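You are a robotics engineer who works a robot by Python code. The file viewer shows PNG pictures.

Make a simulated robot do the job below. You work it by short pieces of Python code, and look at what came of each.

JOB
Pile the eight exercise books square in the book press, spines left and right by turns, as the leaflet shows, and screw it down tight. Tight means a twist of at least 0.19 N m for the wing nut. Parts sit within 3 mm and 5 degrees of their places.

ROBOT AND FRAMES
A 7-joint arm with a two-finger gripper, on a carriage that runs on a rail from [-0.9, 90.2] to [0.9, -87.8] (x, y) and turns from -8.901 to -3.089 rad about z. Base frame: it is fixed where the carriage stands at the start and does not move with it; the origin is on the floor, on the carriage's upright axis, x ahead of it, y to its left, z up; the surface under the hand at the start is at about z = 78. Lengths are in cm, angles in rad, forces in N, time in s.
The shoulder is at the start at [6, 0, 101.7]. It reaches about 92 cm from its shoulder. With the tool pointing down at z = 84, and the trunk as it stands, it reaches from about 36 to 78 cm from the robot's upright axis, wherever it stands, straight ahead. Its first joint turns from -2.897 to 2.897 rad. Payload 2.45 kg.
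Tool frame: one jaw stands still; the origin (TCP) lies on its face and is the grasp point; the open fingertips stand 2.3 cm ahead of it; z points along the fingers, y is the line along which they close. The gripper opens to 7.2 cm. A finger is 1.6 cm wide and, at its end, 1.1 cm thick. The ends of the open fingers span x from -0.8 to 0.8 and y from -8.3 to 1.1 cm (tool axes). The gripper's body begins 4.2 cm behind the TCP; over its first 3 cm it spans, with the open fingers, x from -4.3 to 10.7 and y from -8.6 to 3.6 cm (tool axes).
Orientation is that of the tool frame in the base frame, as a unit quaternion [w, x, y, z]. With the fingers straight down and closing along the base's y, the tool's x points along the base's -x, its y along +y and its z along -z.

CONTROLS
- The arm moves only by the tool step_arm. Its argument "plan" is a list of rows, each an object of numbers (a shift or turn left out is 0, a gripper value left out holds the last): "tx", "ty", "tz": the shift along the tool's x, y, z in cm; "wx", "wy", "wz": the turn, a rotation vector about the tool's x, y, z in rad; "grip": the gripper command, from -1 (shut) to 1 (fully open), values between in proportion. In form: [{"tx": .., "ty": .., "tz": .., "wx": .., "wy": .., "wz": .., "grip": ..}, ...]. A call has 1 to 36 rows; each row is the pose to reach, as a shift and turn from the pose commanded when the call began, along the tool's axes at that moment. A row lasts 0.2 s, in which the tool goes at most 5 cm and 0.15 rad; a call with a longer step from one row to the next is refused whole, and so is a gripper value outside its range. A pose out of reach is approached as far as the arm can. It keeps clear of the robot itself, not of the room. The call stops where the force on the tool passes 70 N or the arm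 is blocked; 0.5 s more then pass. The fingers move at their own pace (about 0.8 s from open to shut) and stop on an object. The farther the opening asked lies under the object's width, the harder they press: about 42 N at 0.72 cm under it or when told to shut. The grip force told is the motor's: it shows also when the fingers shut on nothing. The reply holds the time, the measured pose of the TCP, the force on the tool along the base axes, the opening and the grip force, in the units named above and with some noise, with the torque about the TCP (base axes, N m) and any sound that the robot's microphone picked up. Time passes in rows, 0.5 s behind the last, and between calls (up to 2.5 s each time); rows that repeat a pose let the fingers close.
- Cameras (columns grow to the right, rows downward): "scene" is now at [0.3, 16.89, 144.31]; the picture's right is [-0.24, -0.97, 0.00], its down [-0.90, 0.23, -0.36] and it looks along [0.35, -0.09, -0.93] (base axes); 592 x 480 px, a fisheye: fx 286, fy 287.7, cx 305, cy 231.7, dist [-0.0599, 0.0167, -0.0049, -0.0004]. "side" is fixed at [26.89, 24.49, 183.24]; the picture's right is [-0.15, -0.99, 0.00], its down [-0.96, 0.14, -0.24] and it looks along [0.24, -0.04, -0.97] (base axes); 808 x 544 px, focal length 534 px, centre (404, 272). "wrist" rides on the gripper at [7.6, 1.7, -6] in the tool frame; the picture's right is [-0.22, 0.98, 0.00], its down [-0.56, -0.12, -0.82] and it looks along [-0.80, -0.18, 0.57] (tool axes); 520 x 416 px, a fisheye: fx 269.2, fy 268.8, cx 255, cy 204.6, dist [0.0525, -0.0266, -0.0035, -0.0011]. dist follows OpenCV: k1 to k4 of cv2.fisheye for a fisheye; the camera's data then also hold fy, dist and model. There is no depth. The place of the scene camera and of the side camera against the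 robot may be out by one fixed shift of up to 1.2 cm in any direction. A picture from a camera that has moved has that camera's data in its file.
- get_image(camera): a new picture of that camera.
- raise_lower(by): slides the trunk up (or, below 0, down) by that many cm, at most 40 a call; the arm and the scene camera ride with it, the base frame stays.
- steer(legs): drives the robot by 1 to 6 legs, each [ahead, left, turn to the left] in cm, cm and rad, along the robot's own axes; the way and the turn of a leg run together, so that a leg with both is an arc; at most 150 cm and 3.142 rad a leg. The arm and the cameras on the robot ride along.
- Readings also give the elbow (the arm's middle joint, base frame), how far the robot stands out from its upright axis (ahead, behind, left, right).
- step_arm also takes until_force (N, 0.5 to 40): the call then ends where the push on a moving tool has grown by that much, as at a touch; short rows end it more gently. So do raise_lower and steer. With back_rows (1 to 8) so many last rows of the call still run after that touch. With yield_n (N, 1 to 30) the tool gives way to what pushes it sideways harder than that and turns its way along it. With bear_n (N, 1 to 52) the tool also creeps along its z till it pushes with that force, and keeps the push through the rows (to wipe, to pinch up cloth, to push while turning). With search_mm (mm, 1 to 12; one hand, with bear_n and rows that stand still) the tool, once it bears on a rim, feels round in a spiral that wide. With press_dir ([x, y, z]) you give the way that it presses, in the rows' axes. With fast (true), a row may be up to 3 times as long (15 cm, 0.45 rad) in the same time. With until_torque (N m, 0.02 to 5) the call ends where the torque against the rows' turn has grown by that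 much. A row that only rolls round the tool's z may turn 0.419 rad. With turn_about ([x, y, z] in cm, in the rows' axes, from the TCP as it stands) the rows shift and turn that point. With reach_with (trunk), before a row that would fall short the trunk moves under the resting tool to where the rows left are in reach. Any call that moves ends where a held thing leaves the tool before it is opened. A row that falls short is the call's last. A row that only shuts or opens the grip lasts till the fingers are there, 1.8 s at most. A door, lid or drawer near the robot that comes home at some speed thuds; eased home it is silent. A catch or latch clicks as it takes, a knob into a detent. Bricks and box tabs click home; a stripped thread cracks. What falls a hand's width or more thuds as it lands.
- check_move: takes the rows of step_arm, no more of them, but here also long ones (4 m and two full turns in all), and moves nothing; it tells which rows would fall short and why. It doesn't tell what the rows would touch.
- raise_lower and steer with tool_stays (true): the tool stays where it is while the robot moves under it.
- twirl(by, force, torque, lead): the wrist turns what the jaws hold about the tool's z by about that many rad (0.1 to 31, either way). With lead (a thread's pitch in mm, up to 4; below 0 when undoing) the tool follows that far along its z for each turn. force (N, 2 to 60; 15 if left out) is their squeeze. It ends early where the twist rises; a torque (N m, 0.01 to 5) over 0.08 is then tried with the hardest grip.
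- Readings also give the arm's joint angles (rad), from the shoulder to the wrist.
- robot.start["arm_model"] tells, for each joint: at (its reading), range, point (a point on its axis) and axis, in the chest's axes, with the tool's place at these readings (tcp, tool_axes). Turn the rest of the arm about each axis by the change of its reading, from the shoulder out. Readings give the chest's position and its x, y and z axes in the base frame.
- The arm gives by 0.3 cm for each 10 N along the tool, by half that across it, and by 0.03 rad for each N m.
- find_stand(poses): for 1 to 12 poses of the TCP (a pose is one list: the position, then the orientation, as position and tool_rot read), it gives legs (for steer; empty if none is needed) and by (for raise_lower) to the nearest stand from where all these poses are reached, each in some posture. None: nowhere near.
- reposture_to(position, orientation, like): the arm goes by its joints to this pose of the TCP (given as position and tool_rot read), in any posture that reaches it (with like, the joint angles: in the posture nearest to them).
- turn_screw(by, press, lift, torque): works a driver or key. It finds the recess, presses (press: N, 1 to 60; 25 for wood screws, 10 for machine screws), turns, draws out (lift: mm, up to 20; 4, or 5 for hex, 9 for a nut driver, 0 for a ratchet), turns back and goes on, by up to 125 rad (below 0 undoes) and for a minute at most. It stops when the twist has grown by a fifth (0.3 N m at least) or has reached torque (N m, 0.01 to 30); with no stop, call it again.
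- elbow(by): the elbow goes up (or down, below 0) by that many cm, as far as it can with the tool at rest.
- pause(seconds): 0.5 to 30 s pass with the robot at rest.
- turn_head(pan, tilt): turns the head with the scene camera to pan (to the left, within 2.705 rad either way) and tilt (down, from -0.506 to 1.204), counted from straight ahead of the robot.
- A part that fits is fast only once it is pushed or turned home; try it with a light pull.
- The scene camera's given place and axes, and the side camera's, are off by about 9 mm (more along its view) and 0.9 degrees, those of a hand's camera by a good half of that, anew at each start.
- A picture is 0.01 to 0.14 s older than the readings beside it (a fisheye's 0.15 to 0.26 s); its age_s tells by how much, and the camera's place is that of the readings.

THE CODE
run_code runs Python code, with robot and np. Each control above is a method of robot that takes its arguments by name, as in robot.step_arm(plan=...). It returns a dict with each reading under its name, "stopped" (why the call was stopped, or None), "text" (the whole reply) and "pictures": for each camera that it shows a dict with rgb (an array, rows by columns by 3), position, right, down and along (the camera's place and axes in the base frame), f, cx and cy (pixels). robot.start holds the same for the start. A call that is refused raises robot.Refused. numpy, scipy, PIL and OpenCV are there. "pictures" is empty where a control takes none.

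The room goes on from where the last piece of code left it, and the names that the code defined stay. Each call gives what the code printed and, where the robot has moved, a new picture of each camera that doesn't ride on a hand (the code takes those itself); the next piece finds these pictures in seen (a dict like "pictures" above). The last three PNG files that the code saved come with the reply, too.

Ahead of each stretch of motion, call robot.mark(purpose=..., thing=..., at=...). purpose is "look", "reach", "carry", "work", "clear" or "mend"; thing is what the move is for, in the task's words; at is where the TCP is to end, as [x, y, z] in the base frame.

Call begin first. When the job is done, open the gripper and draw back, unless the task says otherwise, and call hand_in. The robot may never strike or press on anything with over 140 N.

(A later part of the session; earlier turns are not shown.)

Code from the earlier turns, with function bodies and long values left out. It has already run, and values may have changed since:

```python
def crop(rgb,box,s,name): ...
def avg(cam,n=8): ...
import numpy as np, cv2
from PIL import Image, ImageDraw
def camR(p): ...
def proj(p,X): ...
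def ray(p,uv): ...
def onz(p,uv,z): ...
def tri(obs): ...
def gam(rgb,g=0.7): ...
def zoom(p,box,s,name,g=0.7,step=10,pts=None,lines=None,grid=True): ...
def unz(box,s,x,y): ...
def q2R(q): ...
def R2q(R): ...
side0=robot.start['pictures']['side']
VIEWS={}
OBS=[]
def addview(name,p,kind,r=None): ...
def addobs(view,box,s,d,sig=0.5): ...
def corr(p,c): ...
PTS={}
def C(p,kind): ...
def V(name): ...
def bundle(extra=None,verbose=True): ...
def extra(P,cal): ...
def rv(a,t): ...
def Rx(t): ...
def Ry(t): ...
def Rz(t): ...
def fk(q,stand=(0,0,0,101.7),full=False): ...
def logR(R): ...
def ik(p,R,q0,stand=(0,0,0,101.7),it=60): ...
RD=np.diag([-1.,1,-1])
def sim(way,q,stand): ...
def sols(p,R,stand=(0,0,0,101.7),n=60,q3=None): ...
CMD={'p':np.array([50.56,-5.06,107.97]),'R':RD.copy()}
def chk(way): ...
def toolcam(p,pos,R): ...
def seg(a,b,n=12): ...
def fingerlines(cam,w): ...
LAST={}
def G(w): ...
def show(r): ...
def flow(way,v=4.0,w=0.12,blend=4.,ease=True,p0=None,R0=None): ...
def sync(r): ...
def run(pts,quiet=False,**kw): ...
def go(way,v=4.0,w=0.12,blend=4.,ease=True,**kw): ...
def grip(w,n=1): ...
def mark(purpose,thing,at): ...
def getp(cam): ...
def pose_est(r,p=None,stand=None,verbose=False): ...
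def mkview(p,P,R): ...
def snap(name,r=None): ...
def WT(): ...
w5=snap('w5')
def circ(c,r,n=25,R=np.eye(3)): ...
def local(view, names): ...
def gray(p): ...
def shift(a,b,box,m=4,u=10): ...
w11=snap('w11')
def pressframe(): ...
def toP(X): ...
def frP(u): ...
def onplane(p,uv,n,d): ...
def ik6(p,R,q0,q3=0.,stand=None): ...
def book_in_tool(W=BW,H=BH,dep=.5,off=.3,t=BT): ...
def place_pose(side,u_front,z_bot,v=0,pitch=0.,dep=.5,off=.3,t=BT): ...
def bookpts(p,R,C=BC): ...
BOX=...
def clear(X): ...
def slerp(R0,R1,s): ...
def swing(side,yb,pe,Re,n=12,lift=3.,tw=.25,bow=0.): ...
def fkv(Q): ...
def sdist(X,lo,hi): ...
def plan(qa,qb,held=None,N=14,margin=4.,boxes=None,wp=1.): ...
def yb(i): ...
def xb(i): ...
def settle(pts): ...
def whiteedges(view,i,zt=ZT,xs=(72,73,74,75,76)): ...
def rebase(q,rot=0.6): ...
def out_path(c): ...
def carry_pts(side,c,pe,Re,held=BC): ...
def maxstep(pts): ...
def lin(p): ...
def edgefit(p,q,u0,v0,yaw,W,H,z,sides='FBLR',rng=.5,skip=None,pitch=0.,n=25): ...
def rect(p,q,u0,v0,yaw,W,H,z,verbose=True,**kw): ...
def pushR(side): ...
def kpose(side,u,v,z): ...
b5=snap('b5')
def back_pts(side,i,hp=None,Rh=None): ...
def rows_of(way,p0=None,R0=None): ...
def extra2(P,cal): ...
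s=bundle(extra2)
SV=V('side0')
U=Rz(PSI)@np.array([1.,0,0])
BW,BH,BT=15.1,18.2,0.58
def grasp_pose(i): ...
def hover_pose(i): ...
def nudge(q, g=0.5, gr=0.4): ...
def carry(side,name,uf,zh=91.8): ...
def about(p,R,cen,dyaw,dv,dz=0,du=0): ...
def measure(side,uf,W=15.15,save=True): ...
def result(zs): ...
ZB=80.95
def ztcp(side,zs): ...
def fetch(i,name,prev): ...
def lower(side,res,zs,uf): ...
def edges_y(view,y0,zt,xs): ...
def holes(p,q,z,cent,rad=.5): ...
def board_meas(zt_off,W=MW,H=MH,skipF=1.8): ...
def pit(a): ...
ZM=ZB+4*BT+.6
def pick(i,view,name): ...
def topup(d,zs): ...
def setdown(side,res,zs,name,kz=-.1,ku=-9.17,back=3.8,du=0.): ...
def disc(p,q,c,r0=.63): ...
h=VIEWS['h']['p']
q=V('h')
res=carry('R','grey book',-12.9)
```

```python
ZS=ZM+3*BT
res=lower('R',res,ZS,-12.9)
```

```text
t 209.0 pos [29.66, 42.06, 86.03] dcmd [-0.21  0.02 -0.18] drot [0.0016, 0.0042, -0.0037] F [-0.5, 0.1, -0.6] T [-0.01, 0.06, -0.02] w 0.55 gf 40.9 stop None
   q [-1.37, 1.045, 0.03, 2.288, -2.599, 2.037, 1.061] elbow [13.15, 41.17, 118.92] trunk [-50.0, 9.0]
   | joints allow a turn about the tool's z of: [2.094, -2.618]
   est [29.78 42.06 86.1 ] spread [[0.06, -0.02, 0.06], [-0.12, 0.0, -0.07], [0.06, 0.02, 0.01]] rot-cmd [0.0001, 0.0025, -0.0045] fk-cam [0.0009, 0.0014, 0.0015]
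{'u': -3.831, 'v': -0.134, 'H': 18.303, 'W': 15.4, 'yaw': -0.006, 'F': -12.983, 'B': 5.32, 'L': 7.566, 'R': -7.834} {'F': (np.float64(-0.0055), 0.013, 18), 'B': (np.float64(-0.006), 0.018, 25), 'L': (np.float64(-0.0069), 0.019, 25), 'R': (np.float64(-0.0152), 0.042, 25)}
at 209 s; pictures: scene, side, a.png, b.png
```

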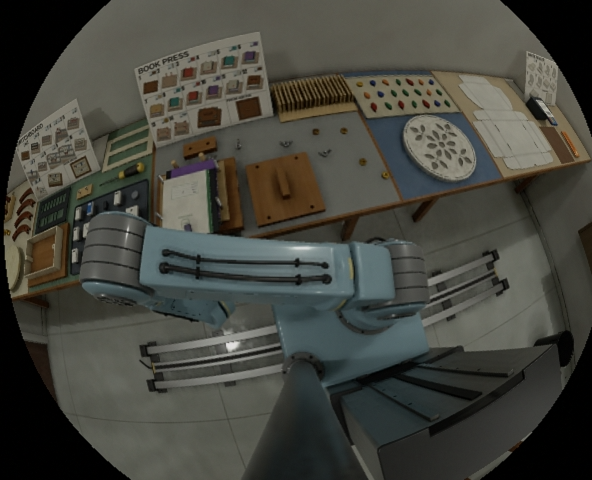

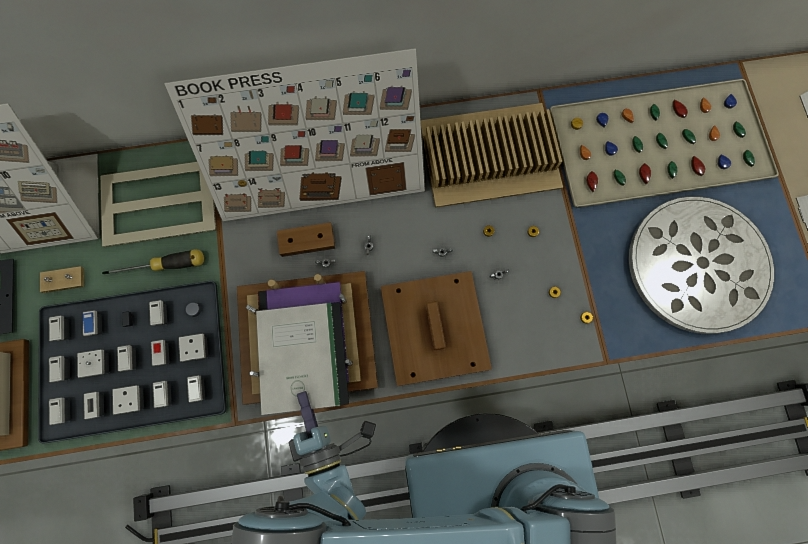

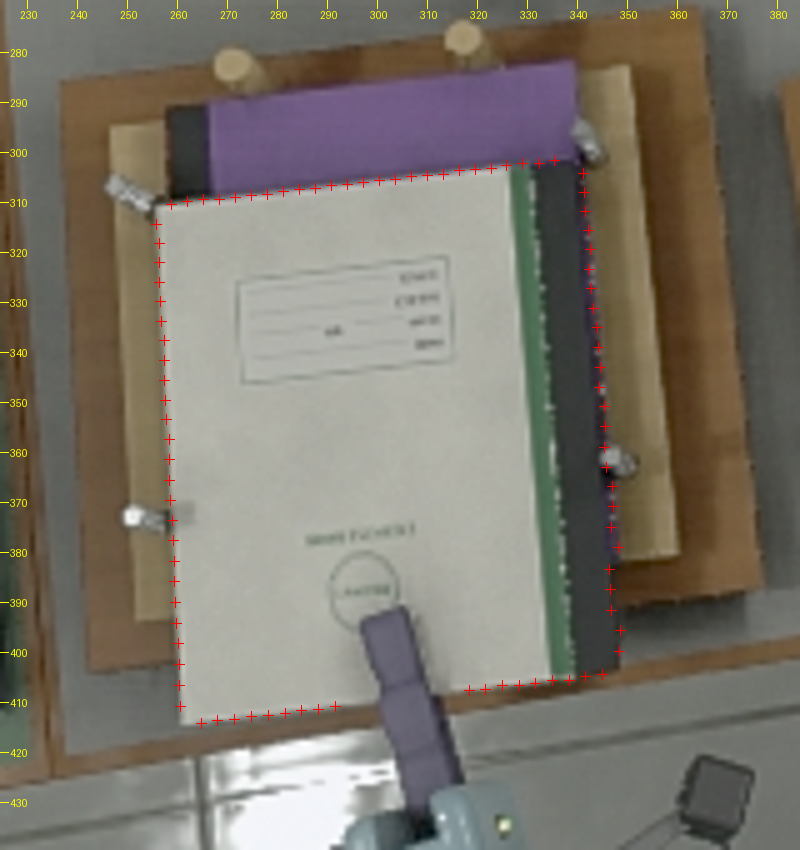

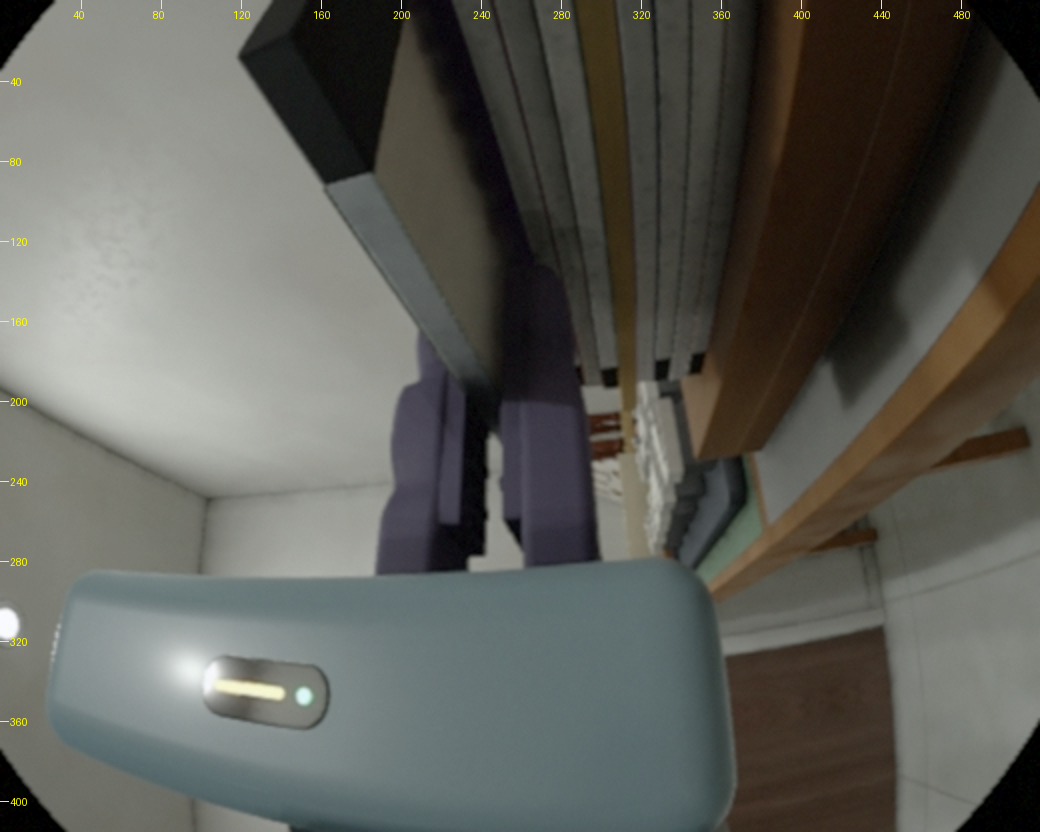

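```python
res['v']=res['L']-7.63
res=setdown('R',res,ZS,'grey book',kz=-.15,ku=-9.22)
```

```text
t 210.0 pos [29.99, 42.02, 85.78] dcmd [ 0.12 -0.01 -0.01] drot [-0.0009, -0.0011, 0.0014] F [-0.4, -0.4, -0.3] T [0.0, 0.11, 0.04] w 0.55 gf 40.5 stop None
   q [-1.374, 1.058, 0.021, 2.285, -2.609, 2.042, 1.066] elbow [13.06, 41.45, 118.21] trunk [-50.0, 9.0]
   | joints allow a turn about the tool's z of: [2.094, -2.618]
t 213.7 pos [30.97, 42.02, 87.33] dcmd [0.1  0.02 0.05] drot [-0.0025, 0.0017, 0.0015] F [0.2, 0.1, -0.3] T [-0.02, 0.02, 0.0] w 1.28 gf 0.0 stop None
   q [-1.094, 0.878, 0.326, 2.243, -2.327, 1.747, 0.927] elbow [20.31, 35.27, 124.67] trunk [-50.0, 9.0]
   | joints allow a turn about the tool's z of: [2.618, -4.189]
   est [31.02 42.   87.3 ] spread [[0.02, -0.01, 0.09], [-0.05, 0.02, 0.03], [0.03, -0.01, -0.12]] rot-cmd [-0.0019, 0.0009, 0.0018] fk-cam [0.0016, 0.0003, -0.0024]
{'u': 0.007, 'v': -0.08, 'H': 18.127, 'W': 15.605, 'yaw': -0.008, 'F': -9.057, 'B': 9.071, 'L': 7.723, 'R': -7.882} {'F': (np.float64(-0.0164), 0.18, 20), 'B': (np.float64(-0.0062), 0.022, 19), 'L': (np.float64(-0.0089), 0.017, 19), 'R': (np.float64(-0.0076), 0.041, 19)}
at 214 s; pictures: scene, side, a.png, b.png
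```

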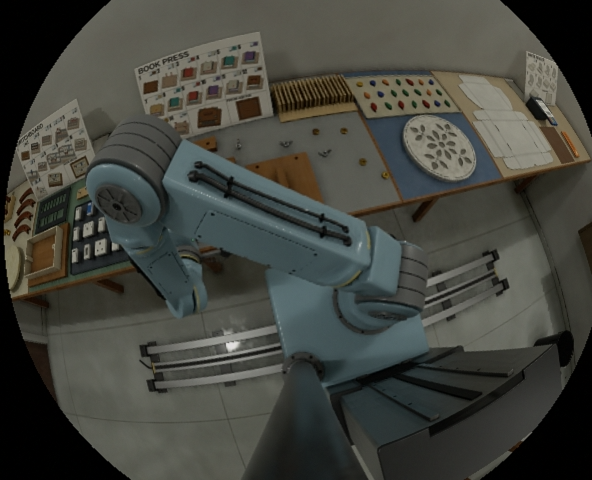

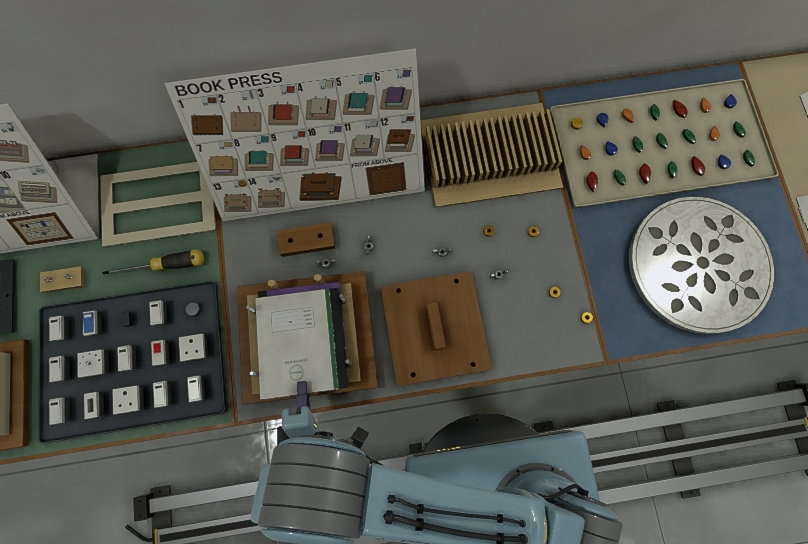

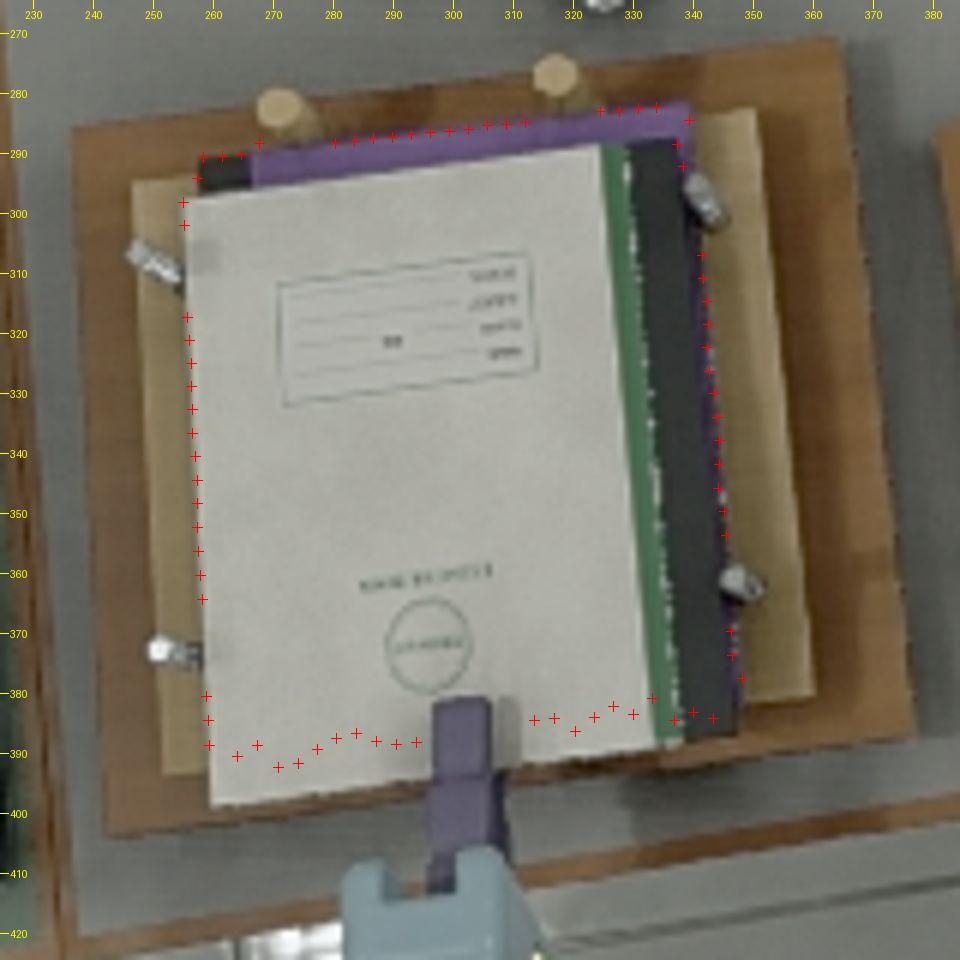

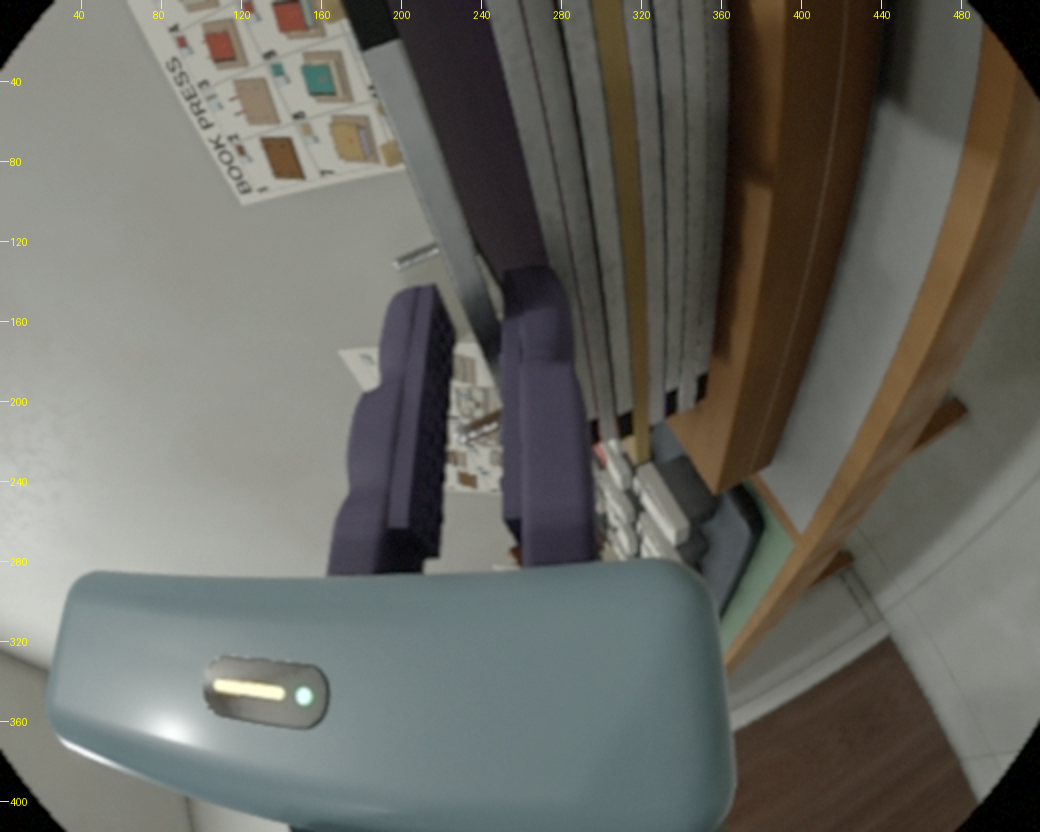

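```python
nudge(VIEWS['h']['p'],.5,.4)
c=CMD['p'].copy(); Rc=CMD['R'].copy(); zk=ZS+BT-.2
mark('mend','grey book',kpose('R',-11.8,0,zk))
pts=[(c-.2*U+[0,0,-.1],Rc,G(3.4)),(c-.4*U+[0,0,-.5],Rc),(c-.45*U+[0,0,-1.1],Rc),(c-.5*U+[0,0,-1.7],Rc),(c-1.3*U+[0,0,-1.8],Rc),(c-2.5*U+[0,0,-1.6],Rc),(kpose('R',-12.0,0,zk-.6),Rc),(kpose('R',-11.9,0,zk),Rc),(kpose('R',-11.8,0,zk),Rc)]
r=run(pts)
h=snap('h'); sd=getp('side')
res,ep=rect(sd,SV,-1.5,0,0,15.15,BH,ZS+BT,skip=lambda s,t:(s=='F' and abs(t)<1.6))
zoom(sd,(225,265,385,425),6,'a.png',pts=ep); zoom(h,(0,0,520,416),2,'b.png',step=40)
```

```text
t 215.9 pos [28.31, 41.99, 87.36] dcmd [ 0.02 -0.08  0.08] drot [-0.0018, 0.0013, 0.0008] F [0.1, 0.2, 0.5] T [0.0, 0.0, -0.01] w 3.38 gf 0.0 stop None
   q [-1.145, 0.881, 0.347, 2.258, -2.285, 1.78, 0.939] elbow [18.78, 36.15, 124.86] trunk [-50.0, 9.0]
   | joints allow a turn about the tool's z of: [2.618, -4.189]
   est [28.34 42.03 87.33] spread [[0.02, -0.0, 0.04], [-0.03, -0.04, 0.03], [0.0, 0.05, -0.06]] rot-cmd [-0.0007, 0.0013, 0.0013] fk-cam [0.0016, -0.0012, 0.0]
{'u': -1.211, 'v': -0.163, 'H': 18.308, 'W': 15.386, 'yaw': 0.013, 'F': -10.365, 'B': 7.944, 'L': 7.53, 'R': -7.856} {'F': (np.float64(0.0164), 0.017, 20), 'B': (np.float64(0.0113), 0.014, 25), 'L': (np.float64(0.0153), 0.018, 25), 'R': (np.float64(-0.012), 0.053, 25)}
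at 216 s; pictures: scene, side, a.png, b.png
```

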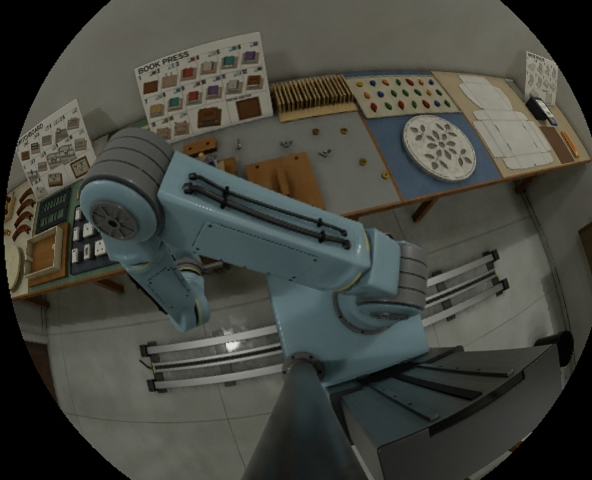

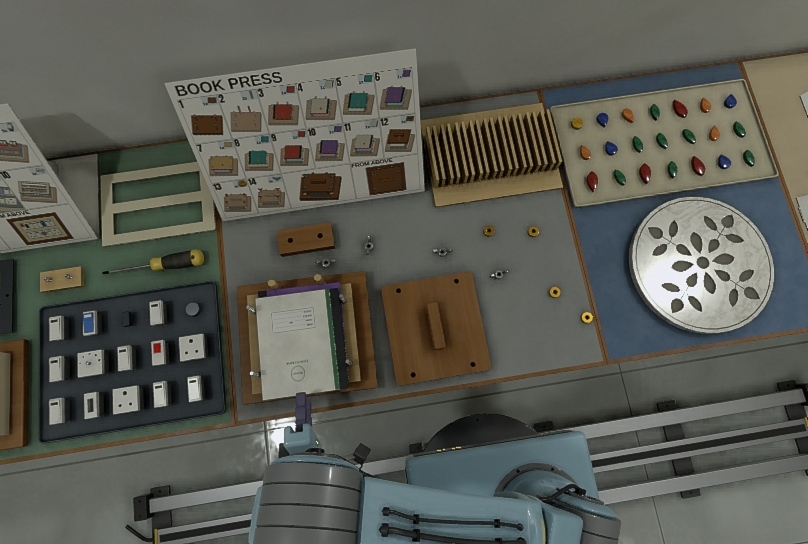

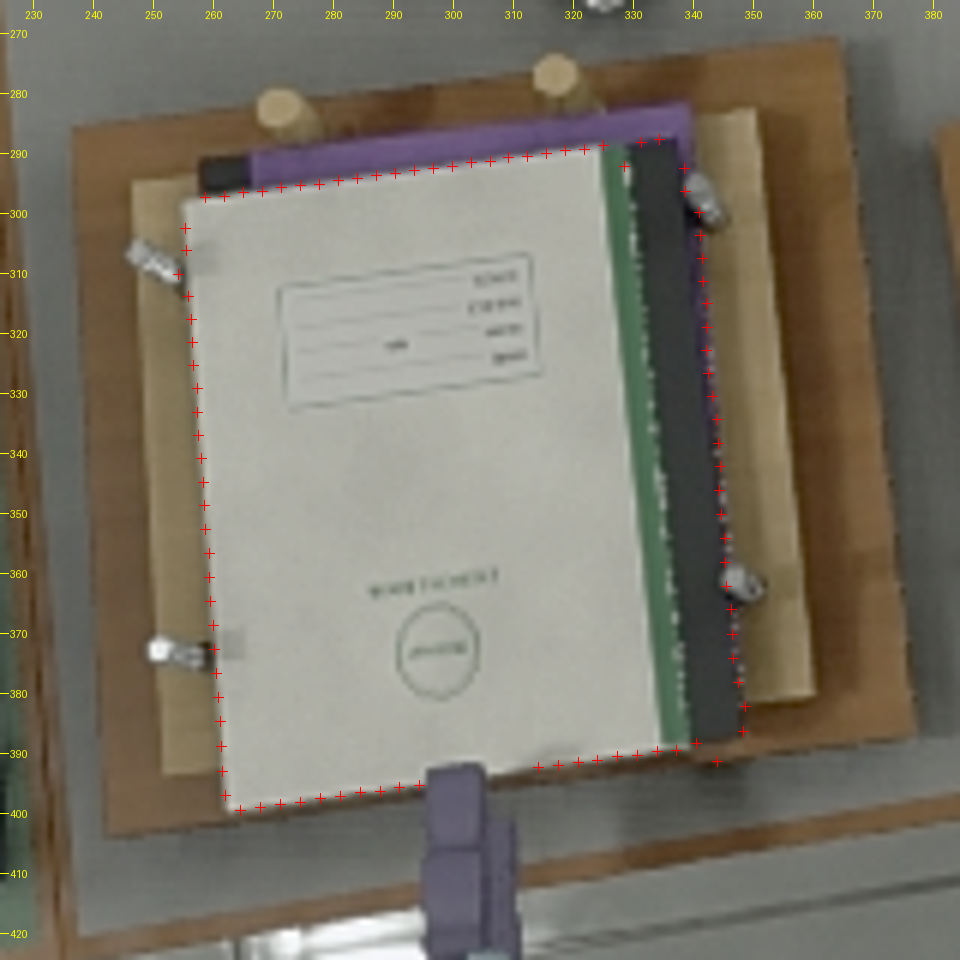

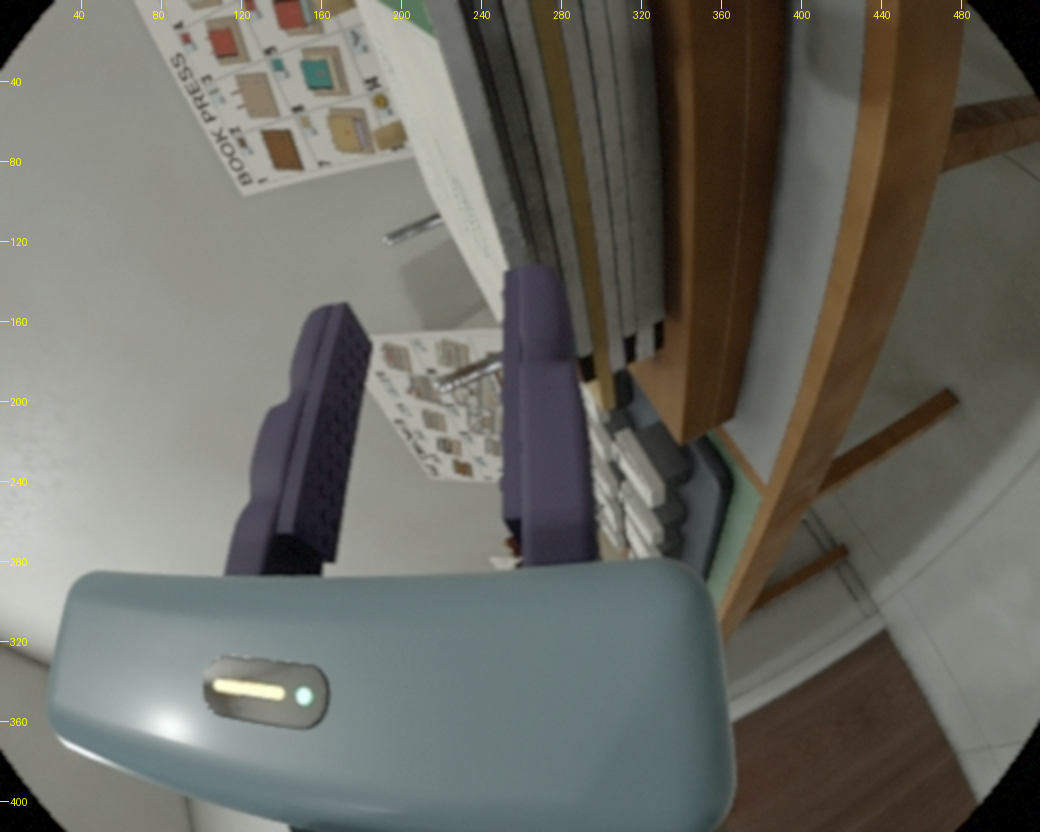

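```python
nudge(h,.5,.4); zk=ZS+BT-.03; Rp_=pushR('R')
mark('work','grey book',kpose('R',-9.2,0,zk))
r=run(settle(flow([(kpose('R',-10.6,-.05,zk),Rp_,None,.9),(kpose('R',-9.6,.03,zk),Rp_,None,.7),(kpose('R',-9.18,.08,zk),Rp_,None,.35)],blend=2.5)))
res=result(ZS)
```

```text
t 217.4 pos [31.05, 41.96, 87.35] dcmd [ 0.14 -0.12 -0.1 ] drot [-0.0017, 0.0009, 0.0003] F [-0.9, 0.6, 1.1] T [0.01, 0.03, 0.02] w 3.38 gf 0.2 stop None
   q [-1.1, 0.874, 0.318, 2.241, -2.321, 1.737, 0.929] elbow [20.18, 35.24, 124.97] trunk [-50.0, 9.0]
   | joints allow a turn about the tool's z of: [2.618, -4.189]
   est [31.05 42.08 87.42] spread [[0.04, 0.01, 0.07], [0.0, -0.12, -0.07], [-0.04, 0.11, 0.0]] rot-cmd [-0.0024, 0.0019, 0.0008] fk-cam [0.0029, -0.0014, -0.0001]
{'u': 0.029, 'v': -0.123, 'H': 18.331, 'W': 15.373, 'yaw': 0.003, 'F': -9.137, 'B': 9.195, 'L': 7.563, 'R': -7.81} {'F': (np.float64(0.0016), 0.019, 20), 'B': (np.float64(0.0037), 0.018, 19), 'L': (np.float64(0.0035), 0.016, 19), 'R': (np.float64(-0.0009), 0.062, 19)}
at 217 s; pictures: scene, side, a.png, b.png
```

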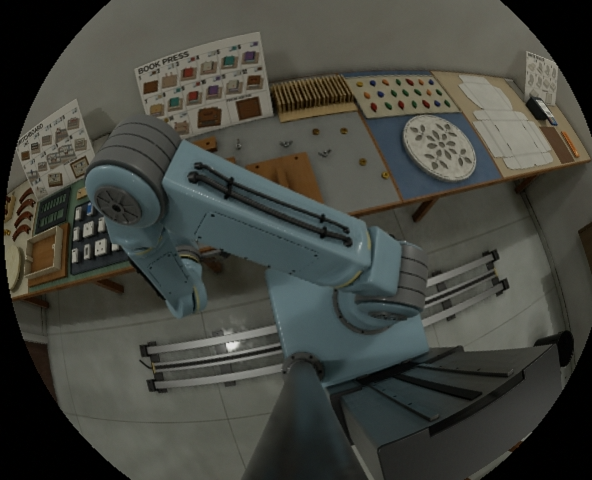

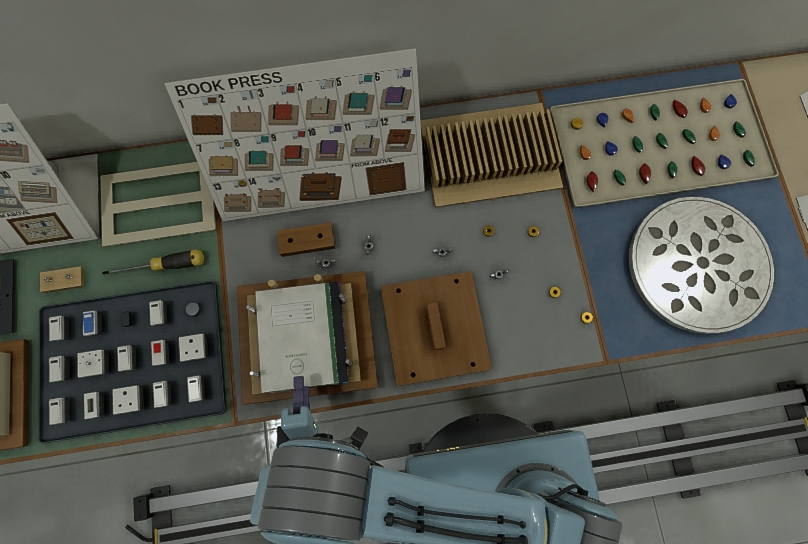

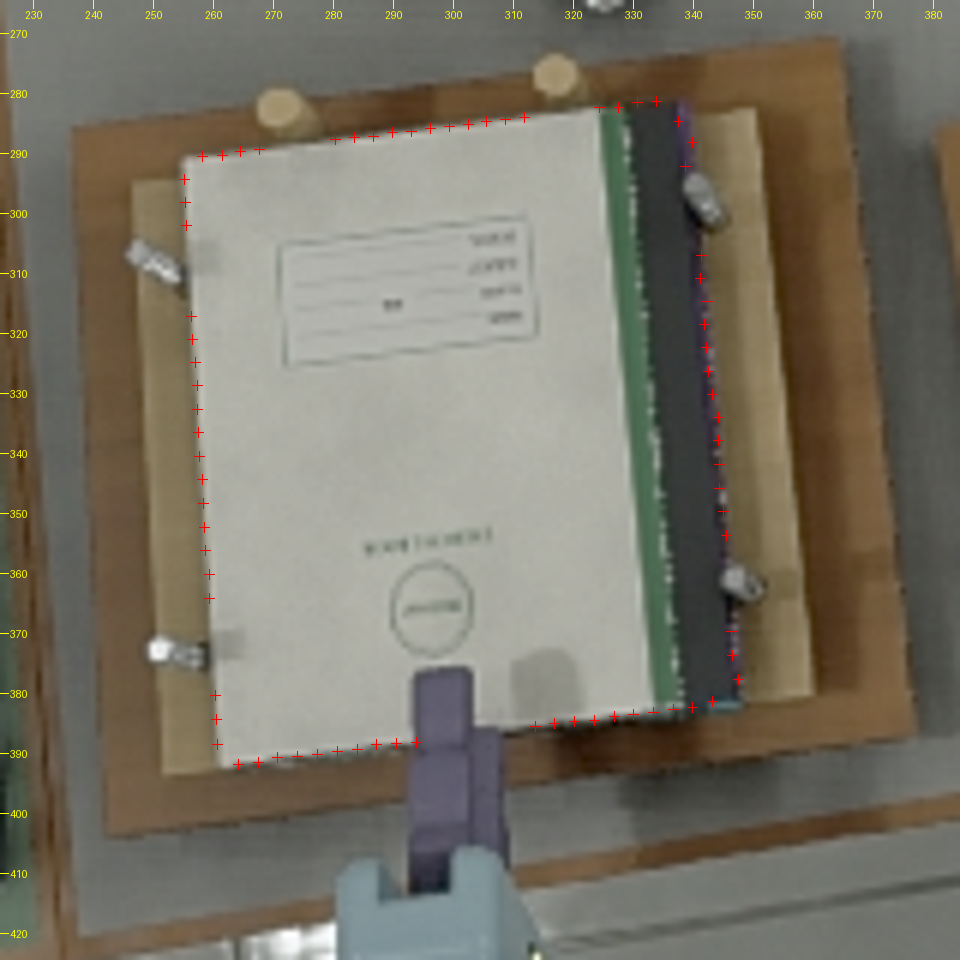

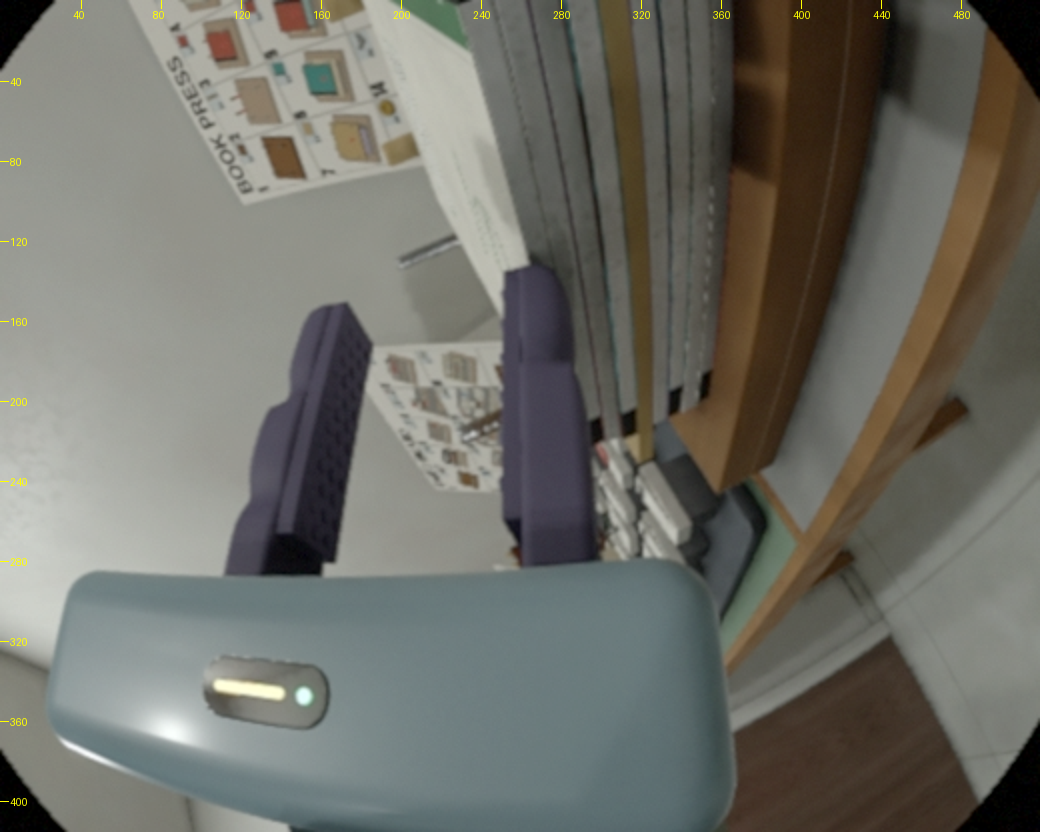

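```python
addobs('side0',(370,210),6,dict(h1=(336,562),h2=(407,548),h3=(455,823),h4=(386,839)),sig=.7)
addobs('scene0',(220,115),8,dict(h1=(305,456),h2=(372,443),h3=(425,668),h4=(358,683)),sig=.9)
addobs('w2',(0,0),3,dict(h1=(236,66),h2=(166,116)),sig=.9)
for k in('h1','h2','h3','h4'): print(k,tri([(V(o[0]),o[2]) for o in OBS if o[1]==k]))
T=np.array([PTS['T%d'%i] for i in(1,2,3,4)]); TC=T.mean(0); a=(T[0]+T[1]-T[2]-T[3])/2; b=(T[0]-T[1]-T[2]+T[3])/2
print(TC,np.linalg.norm(a),np.linalg.norm(b),np.arctan2(a[1],a[0]),np.arctan2(-b[0],b[1]))
for k in ('W1','W2','W3','W4','N1','N2','N3','N4','kFL'): print(k,PTS[k])
sd=getp('side'); print(shift(side0,sd,(392,284,404,296)),shift(side0,sd,(466,358,479,370)))
zoom(w11,(115,130,185,185),14,'a.png',g=.6); zoom(w5,(145,120,195,175),14,'b.png',g=.6); zoom(b5,(295,145,325,200),16,'c.png',g=.6)
```

```text
h1 (array([45.72, 18.19, 81.  ]), [array([-1. , -0.6]), array([-0.4,  2.2]), array([-3.1,  5.5])])
h2 (array([45.62, 15.72, 81.69]), [array([ 0. , -0.3]), array([-0.3,  0.7]), array([-0.7,  1.6])])
h3 (array([36.72, 15.59, 81.67]), [array([ 0.4, -0.1]), array([-0.3,  0.1])])
h4 (array([36.52, 17.83, 82.05]), [array([ 0.5, -0.2]), array([-0.3,  0.2])])
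[41.1  16.87 79.41] 16.491924705002734 11.605832281964284 0.020829459538229057 0.01797880713721756
W1 [59.17  2.66 78.35]
W2 [57.71 -6.33 78.34]
W3 [44.59 -7.98 78.34]
W4 [ 38.7  -13.17  78.35]
N1 [57.2  36.33 78.82]
N2 [59.42 27.4  78.83]
N3 [56.01 12.93 78.81]
N4 [49.73  2.5  78.81]
kFL [65.88 12.6  78.36]
(0.997, array([0., 0.])) (0.999, array([0., 0.]))
at 217 s; pictures: a.png, b.png, c.png
```

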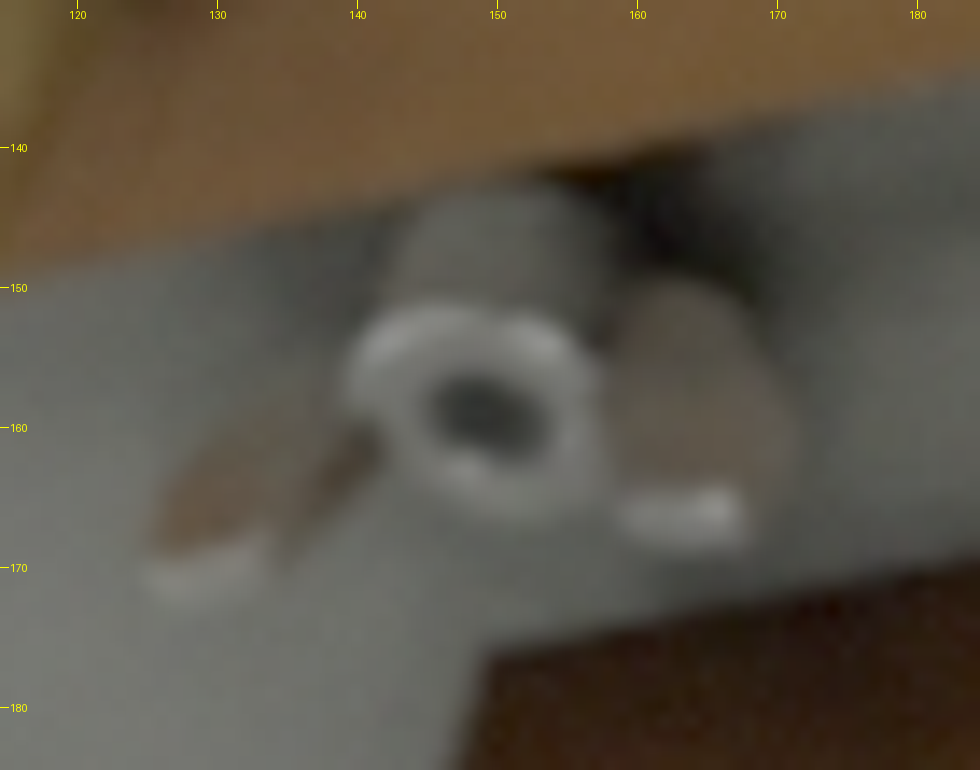

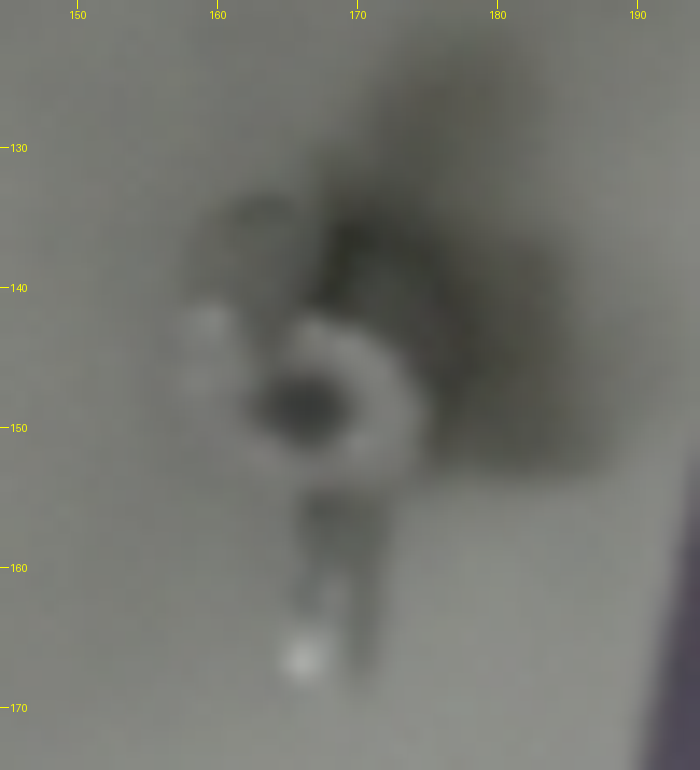

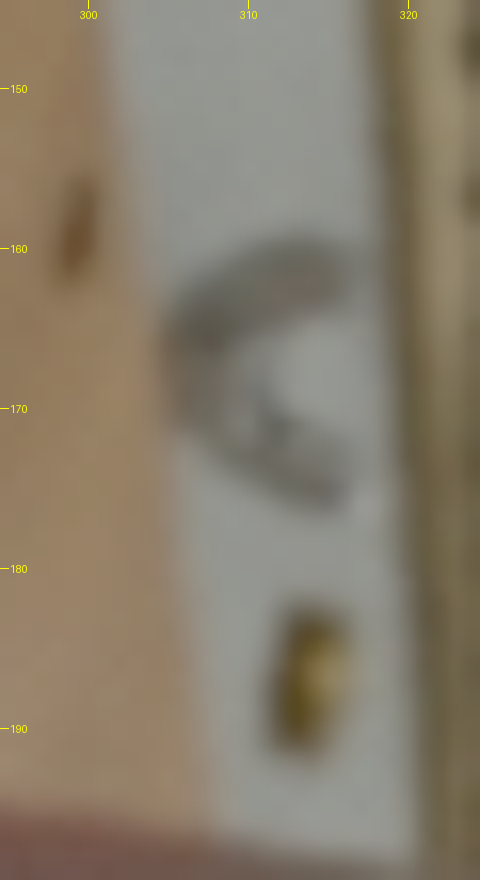

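```python
OBS[:]=[o for o in OBS if o[1] not in('h1','h2','h3','h4')]
for nm,p,yw in (('handle',[41.1,18,82.1],.02),('press',[41,41.7,92],1.543),('W4',[38.7,-12,80.4],0),('W3',[44.6,-7,80.4],0),('W2',[57.7,-5,80.4],0),('FR',[36.1,34.7,90],0),('FL',[36.6,51,90],0),('BL',[48.2,51,90],0),('N1',[57,37,80.5],1.57)):
    q_,e=ik6(p,Rz(yw)@RD,[-.3,.6,0,1.9,-.2,.6,-yw]); print(nm,q_,round(e,4))
TY=.0195; RH=Rz(TY)@RD
gph=np.array([TC[0],TC[1],82.1])+1.2*RH[:,1]; hph=gph+[0,.35,4.2]
nudge(VIEWS['h']['p'],.5,.4)
c=CMD['p'].copy(); Rc=CMD['R'].copy(); p1=c-1.2*U+[0,0,1.5]
qa,e=ik6(p1,Rc,LAST['r']['joint angles']); p2=hph+[-.5,1,2]; qb,e2=ik6(p2,RH,[-.3,.6,0,1.9,-.2,.6,0])
B2={k:v for k,v in BOX.items() if k not in('rack','leaf')}; B2['press']=([32.8,31.5,78],[53,51.8,89.3])
W_,Q=plan(qa,qb,None,N=12,margin=2.5,boxes=B2)
pts=settle(flow([(c-.7*U+[0,0,.3],Rc,None,2.),(p1,Rc)]+W_+[(p2,RH),(hph,RH,None,2.5)],v=4.8,w=.14,blend=2.5))
print(len(pts),robot.check_move(plan=rows_of(pts))['text']); print(np.array([p for p,R in W_]).round(1)); print(Q)
```

```text
handle [-0.36  0.66  0.    2.3  -0.05  0.21  0.28] 0.0
press [-0.81  0.63  0.    1.81 -0.21  0.82 -0.95] 0.0
W4 [ 0.48  0.7   0.    2.32 -0.04  0.14 -0.51] 0.0
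W3 [ 0.3   0.73  0.    2.2  -0.06  0.24 -0.36] 0.0
W2 [ 0.19  0.87  0.    1.76 -0.15  0.59 -0.34] 0.0
FR [-0.78  0.53  0.    2.12 -0.15  0.57  0.63] 0.0
FL [-0.98  0.74  0.    1.64 -0.23  0.89  0.75] 0.0
BL [-0.83  0.9   0.    1.3  -0.3   1.1   0.53] 0.0
N1 [-0.56  1.    0.    1.43 -0.22  0.83 -1.23] 0.0
plan: len 30 cm, turn 1.96 rad, min q6 0.41, clear {'press': 1.1, 'plate': 3.4, 'table': 6.4, 'chest': 6.5}
18 every row is in reach
[[31.  40.5 92.8]
 [32.1 38.8 94.8]
 [33.1 37.  95.6]
 [34.  35.3 95.7]
 [34.8 33.5 95.4]
 [35.6 31.7 94.8]
 [36.3 30.  94.1]
 [37.  28.2 93.2]
 [37.7 26.5 92.4]
 [38.4 24.7 91.4]
 [39.1 23.  90.4]
 [39.8 21.2 89.4]]
[[-1.39  0.8   0.    2.26 -2.1   1.43  1.07]
 [-1.35  0.69  0.    2.25 -1.96  1.4   1.02]
 [-1.31  0.61  0.    2.24 -1.81  1.34  0.97]
 [-1.25  0.56  0.    2.22 -1.67  1.27  0.92]
 [-1.18  0.52  0.    2.21 -1.52  1.19  0.88]
 [-1.11  0.5   0.    2.2  -1.38  1.11  0.83]
 [-1.02  0.48  0.    2.19 -1.23  1.03  0.78]
 [-0.94  0.47  0.    2.19 -1.08  0.95  0.72]
 [-0.85  0.46  0.    2.19 -0.92  0.87  0.66]
 [-0.76  0.46  0.    2.2  -0.77  0.79  0.59]
 [-0.66  0.47  0.    2.21 -0.61  0.71  0.52]
 [-0.57  0.47  0.    2.23 -0.45  0.62  0.44]
 [-0.48  0.48  0.    2.26 -0.28  0.53  0.36]
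 [-0.4   0.5   0.    2.29 -0.1   0.41  0.27]]
at 217 s; pictures: scene, side
```

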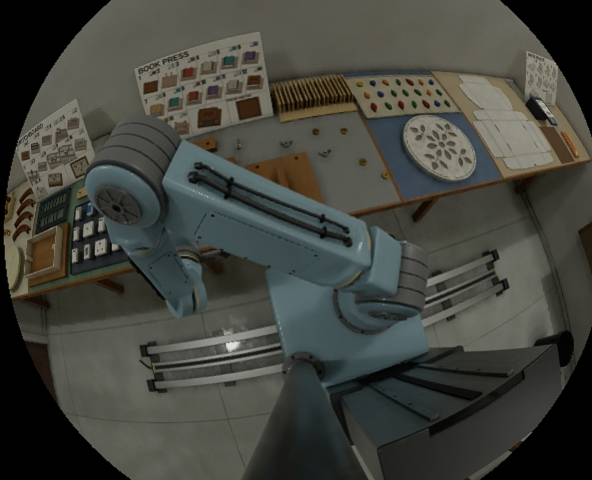

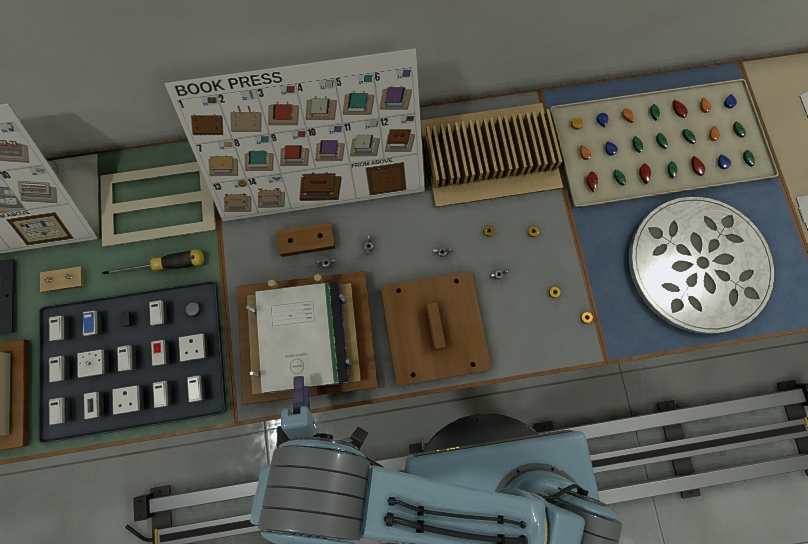

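```python
import inspect
print(CMD['p'], len(pts)); print(np.round(hph,2), np.round(gph,2))
for q in pts: print(np.round(q[0],2), np.round(q[2],2))
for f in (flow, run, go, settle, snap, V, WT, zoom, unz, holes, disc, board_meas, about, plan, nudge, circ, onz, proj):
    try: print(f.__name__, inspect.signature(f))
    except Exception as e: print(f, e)
from PIL import Image
s=getp('side'); Image.fromarray(s['rgb']).resize((1616,1088)).save('side_now.png')
```

```text
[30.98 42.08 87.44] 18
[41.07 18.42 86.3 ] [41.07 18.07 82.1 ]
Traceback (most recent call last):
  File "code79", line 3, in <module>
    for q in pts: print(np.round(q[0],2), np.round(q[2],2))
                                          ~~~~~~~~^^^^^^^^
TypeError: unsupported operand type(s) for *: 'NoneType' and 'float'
at 217 s; pictures: none, as the robot has not moved
```

```python
for q in pts: print(np.round(q[0],2), q[2])
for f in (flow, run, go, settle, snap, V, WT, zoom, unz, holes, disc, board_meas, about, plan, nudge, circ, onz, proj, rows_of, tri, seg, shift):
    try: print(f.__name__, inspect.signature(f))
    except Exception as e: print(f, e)
from PIL import Image
s=getp('side'); Image.fromarray(s['rgb']).resize((1616,1088)).save('side_now.png')
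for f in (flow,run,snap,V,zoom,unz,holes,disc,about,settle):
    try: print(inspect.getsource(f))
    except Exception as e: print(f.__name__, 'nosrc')
```

```text
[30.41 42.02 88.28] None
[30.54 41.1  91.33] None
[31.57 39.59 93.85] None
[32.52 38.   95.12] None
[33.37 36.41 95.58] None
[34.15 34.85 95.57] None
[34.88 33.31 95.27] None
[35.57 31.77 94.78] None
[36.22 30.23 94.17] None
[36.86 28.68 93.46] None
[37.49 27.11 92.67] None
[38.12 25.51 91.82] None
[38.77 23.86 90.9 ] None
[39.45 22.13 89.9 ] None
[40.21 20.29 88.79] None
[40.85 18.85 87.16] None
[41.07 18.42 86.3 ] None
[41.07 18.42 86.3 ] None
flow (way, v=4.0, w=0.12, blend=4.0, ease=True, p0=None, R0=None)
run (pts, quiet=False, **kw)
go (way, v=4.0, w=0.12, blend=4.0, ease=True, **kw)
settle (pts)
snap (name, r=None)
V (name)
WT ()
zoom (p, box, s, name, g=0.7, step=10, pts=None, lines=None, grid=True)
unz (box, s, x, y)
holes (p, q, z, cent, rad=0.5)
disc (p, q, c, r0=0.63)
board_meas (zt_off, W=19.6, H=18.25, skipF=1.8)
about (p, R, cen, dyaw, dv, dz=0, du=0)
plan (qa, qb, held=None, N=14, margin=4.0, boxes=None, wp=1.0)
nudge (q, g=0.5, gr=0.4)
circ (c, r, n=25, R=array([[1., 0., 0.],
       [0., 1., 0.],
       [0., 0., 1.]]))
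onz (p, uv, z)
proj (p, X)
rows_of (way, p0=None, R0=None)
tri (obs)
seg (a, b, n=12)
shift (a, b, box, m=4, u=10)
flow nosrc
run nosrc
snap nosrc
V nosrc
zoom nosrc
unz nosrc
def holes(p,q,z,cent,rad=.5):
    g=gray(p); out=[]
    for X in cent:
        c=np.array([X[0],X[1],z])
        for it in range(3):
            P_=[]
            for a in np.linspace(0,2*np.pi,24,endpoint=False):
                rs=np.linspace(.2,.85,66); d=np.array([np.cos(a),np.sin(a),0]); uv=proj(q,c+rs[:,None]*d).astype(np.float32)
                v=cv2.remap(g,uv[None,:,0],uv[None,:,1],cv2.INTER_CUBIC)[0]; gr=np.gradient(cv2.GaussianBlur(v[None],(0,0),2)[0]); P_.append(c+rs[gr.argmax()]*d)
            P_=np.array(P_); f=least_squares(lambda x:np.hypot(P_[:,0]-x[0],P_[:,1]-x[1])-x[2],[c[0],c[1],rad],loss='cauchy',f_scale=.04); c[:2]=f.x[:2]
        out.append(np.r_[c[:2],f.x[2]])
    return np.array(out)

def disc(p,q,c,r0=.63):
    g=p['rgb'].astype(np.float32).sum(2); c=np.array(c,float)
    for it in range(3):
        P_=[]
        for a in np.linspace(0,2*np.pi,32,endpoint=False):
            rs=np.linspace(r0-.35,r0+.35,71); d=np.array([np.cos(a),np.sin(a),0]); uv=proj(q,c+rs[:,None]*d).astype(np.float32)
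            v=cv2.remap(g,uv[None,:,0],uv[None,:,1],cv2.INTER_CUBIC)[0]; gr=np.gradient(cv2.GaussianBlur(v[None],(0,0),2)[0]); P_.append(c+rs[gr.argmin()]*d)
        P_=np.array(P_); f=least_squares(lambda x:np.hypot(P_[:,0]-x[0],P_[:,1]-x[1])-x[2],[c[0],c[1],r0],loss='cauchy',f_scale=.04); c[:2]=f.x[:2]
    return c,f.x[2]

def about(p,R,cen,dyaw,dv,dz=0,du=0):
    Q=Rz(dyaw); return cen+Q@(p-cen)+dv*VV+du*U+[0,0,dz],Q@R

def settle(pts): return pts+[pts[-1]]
at 217 s; pictures: side_now.png
```

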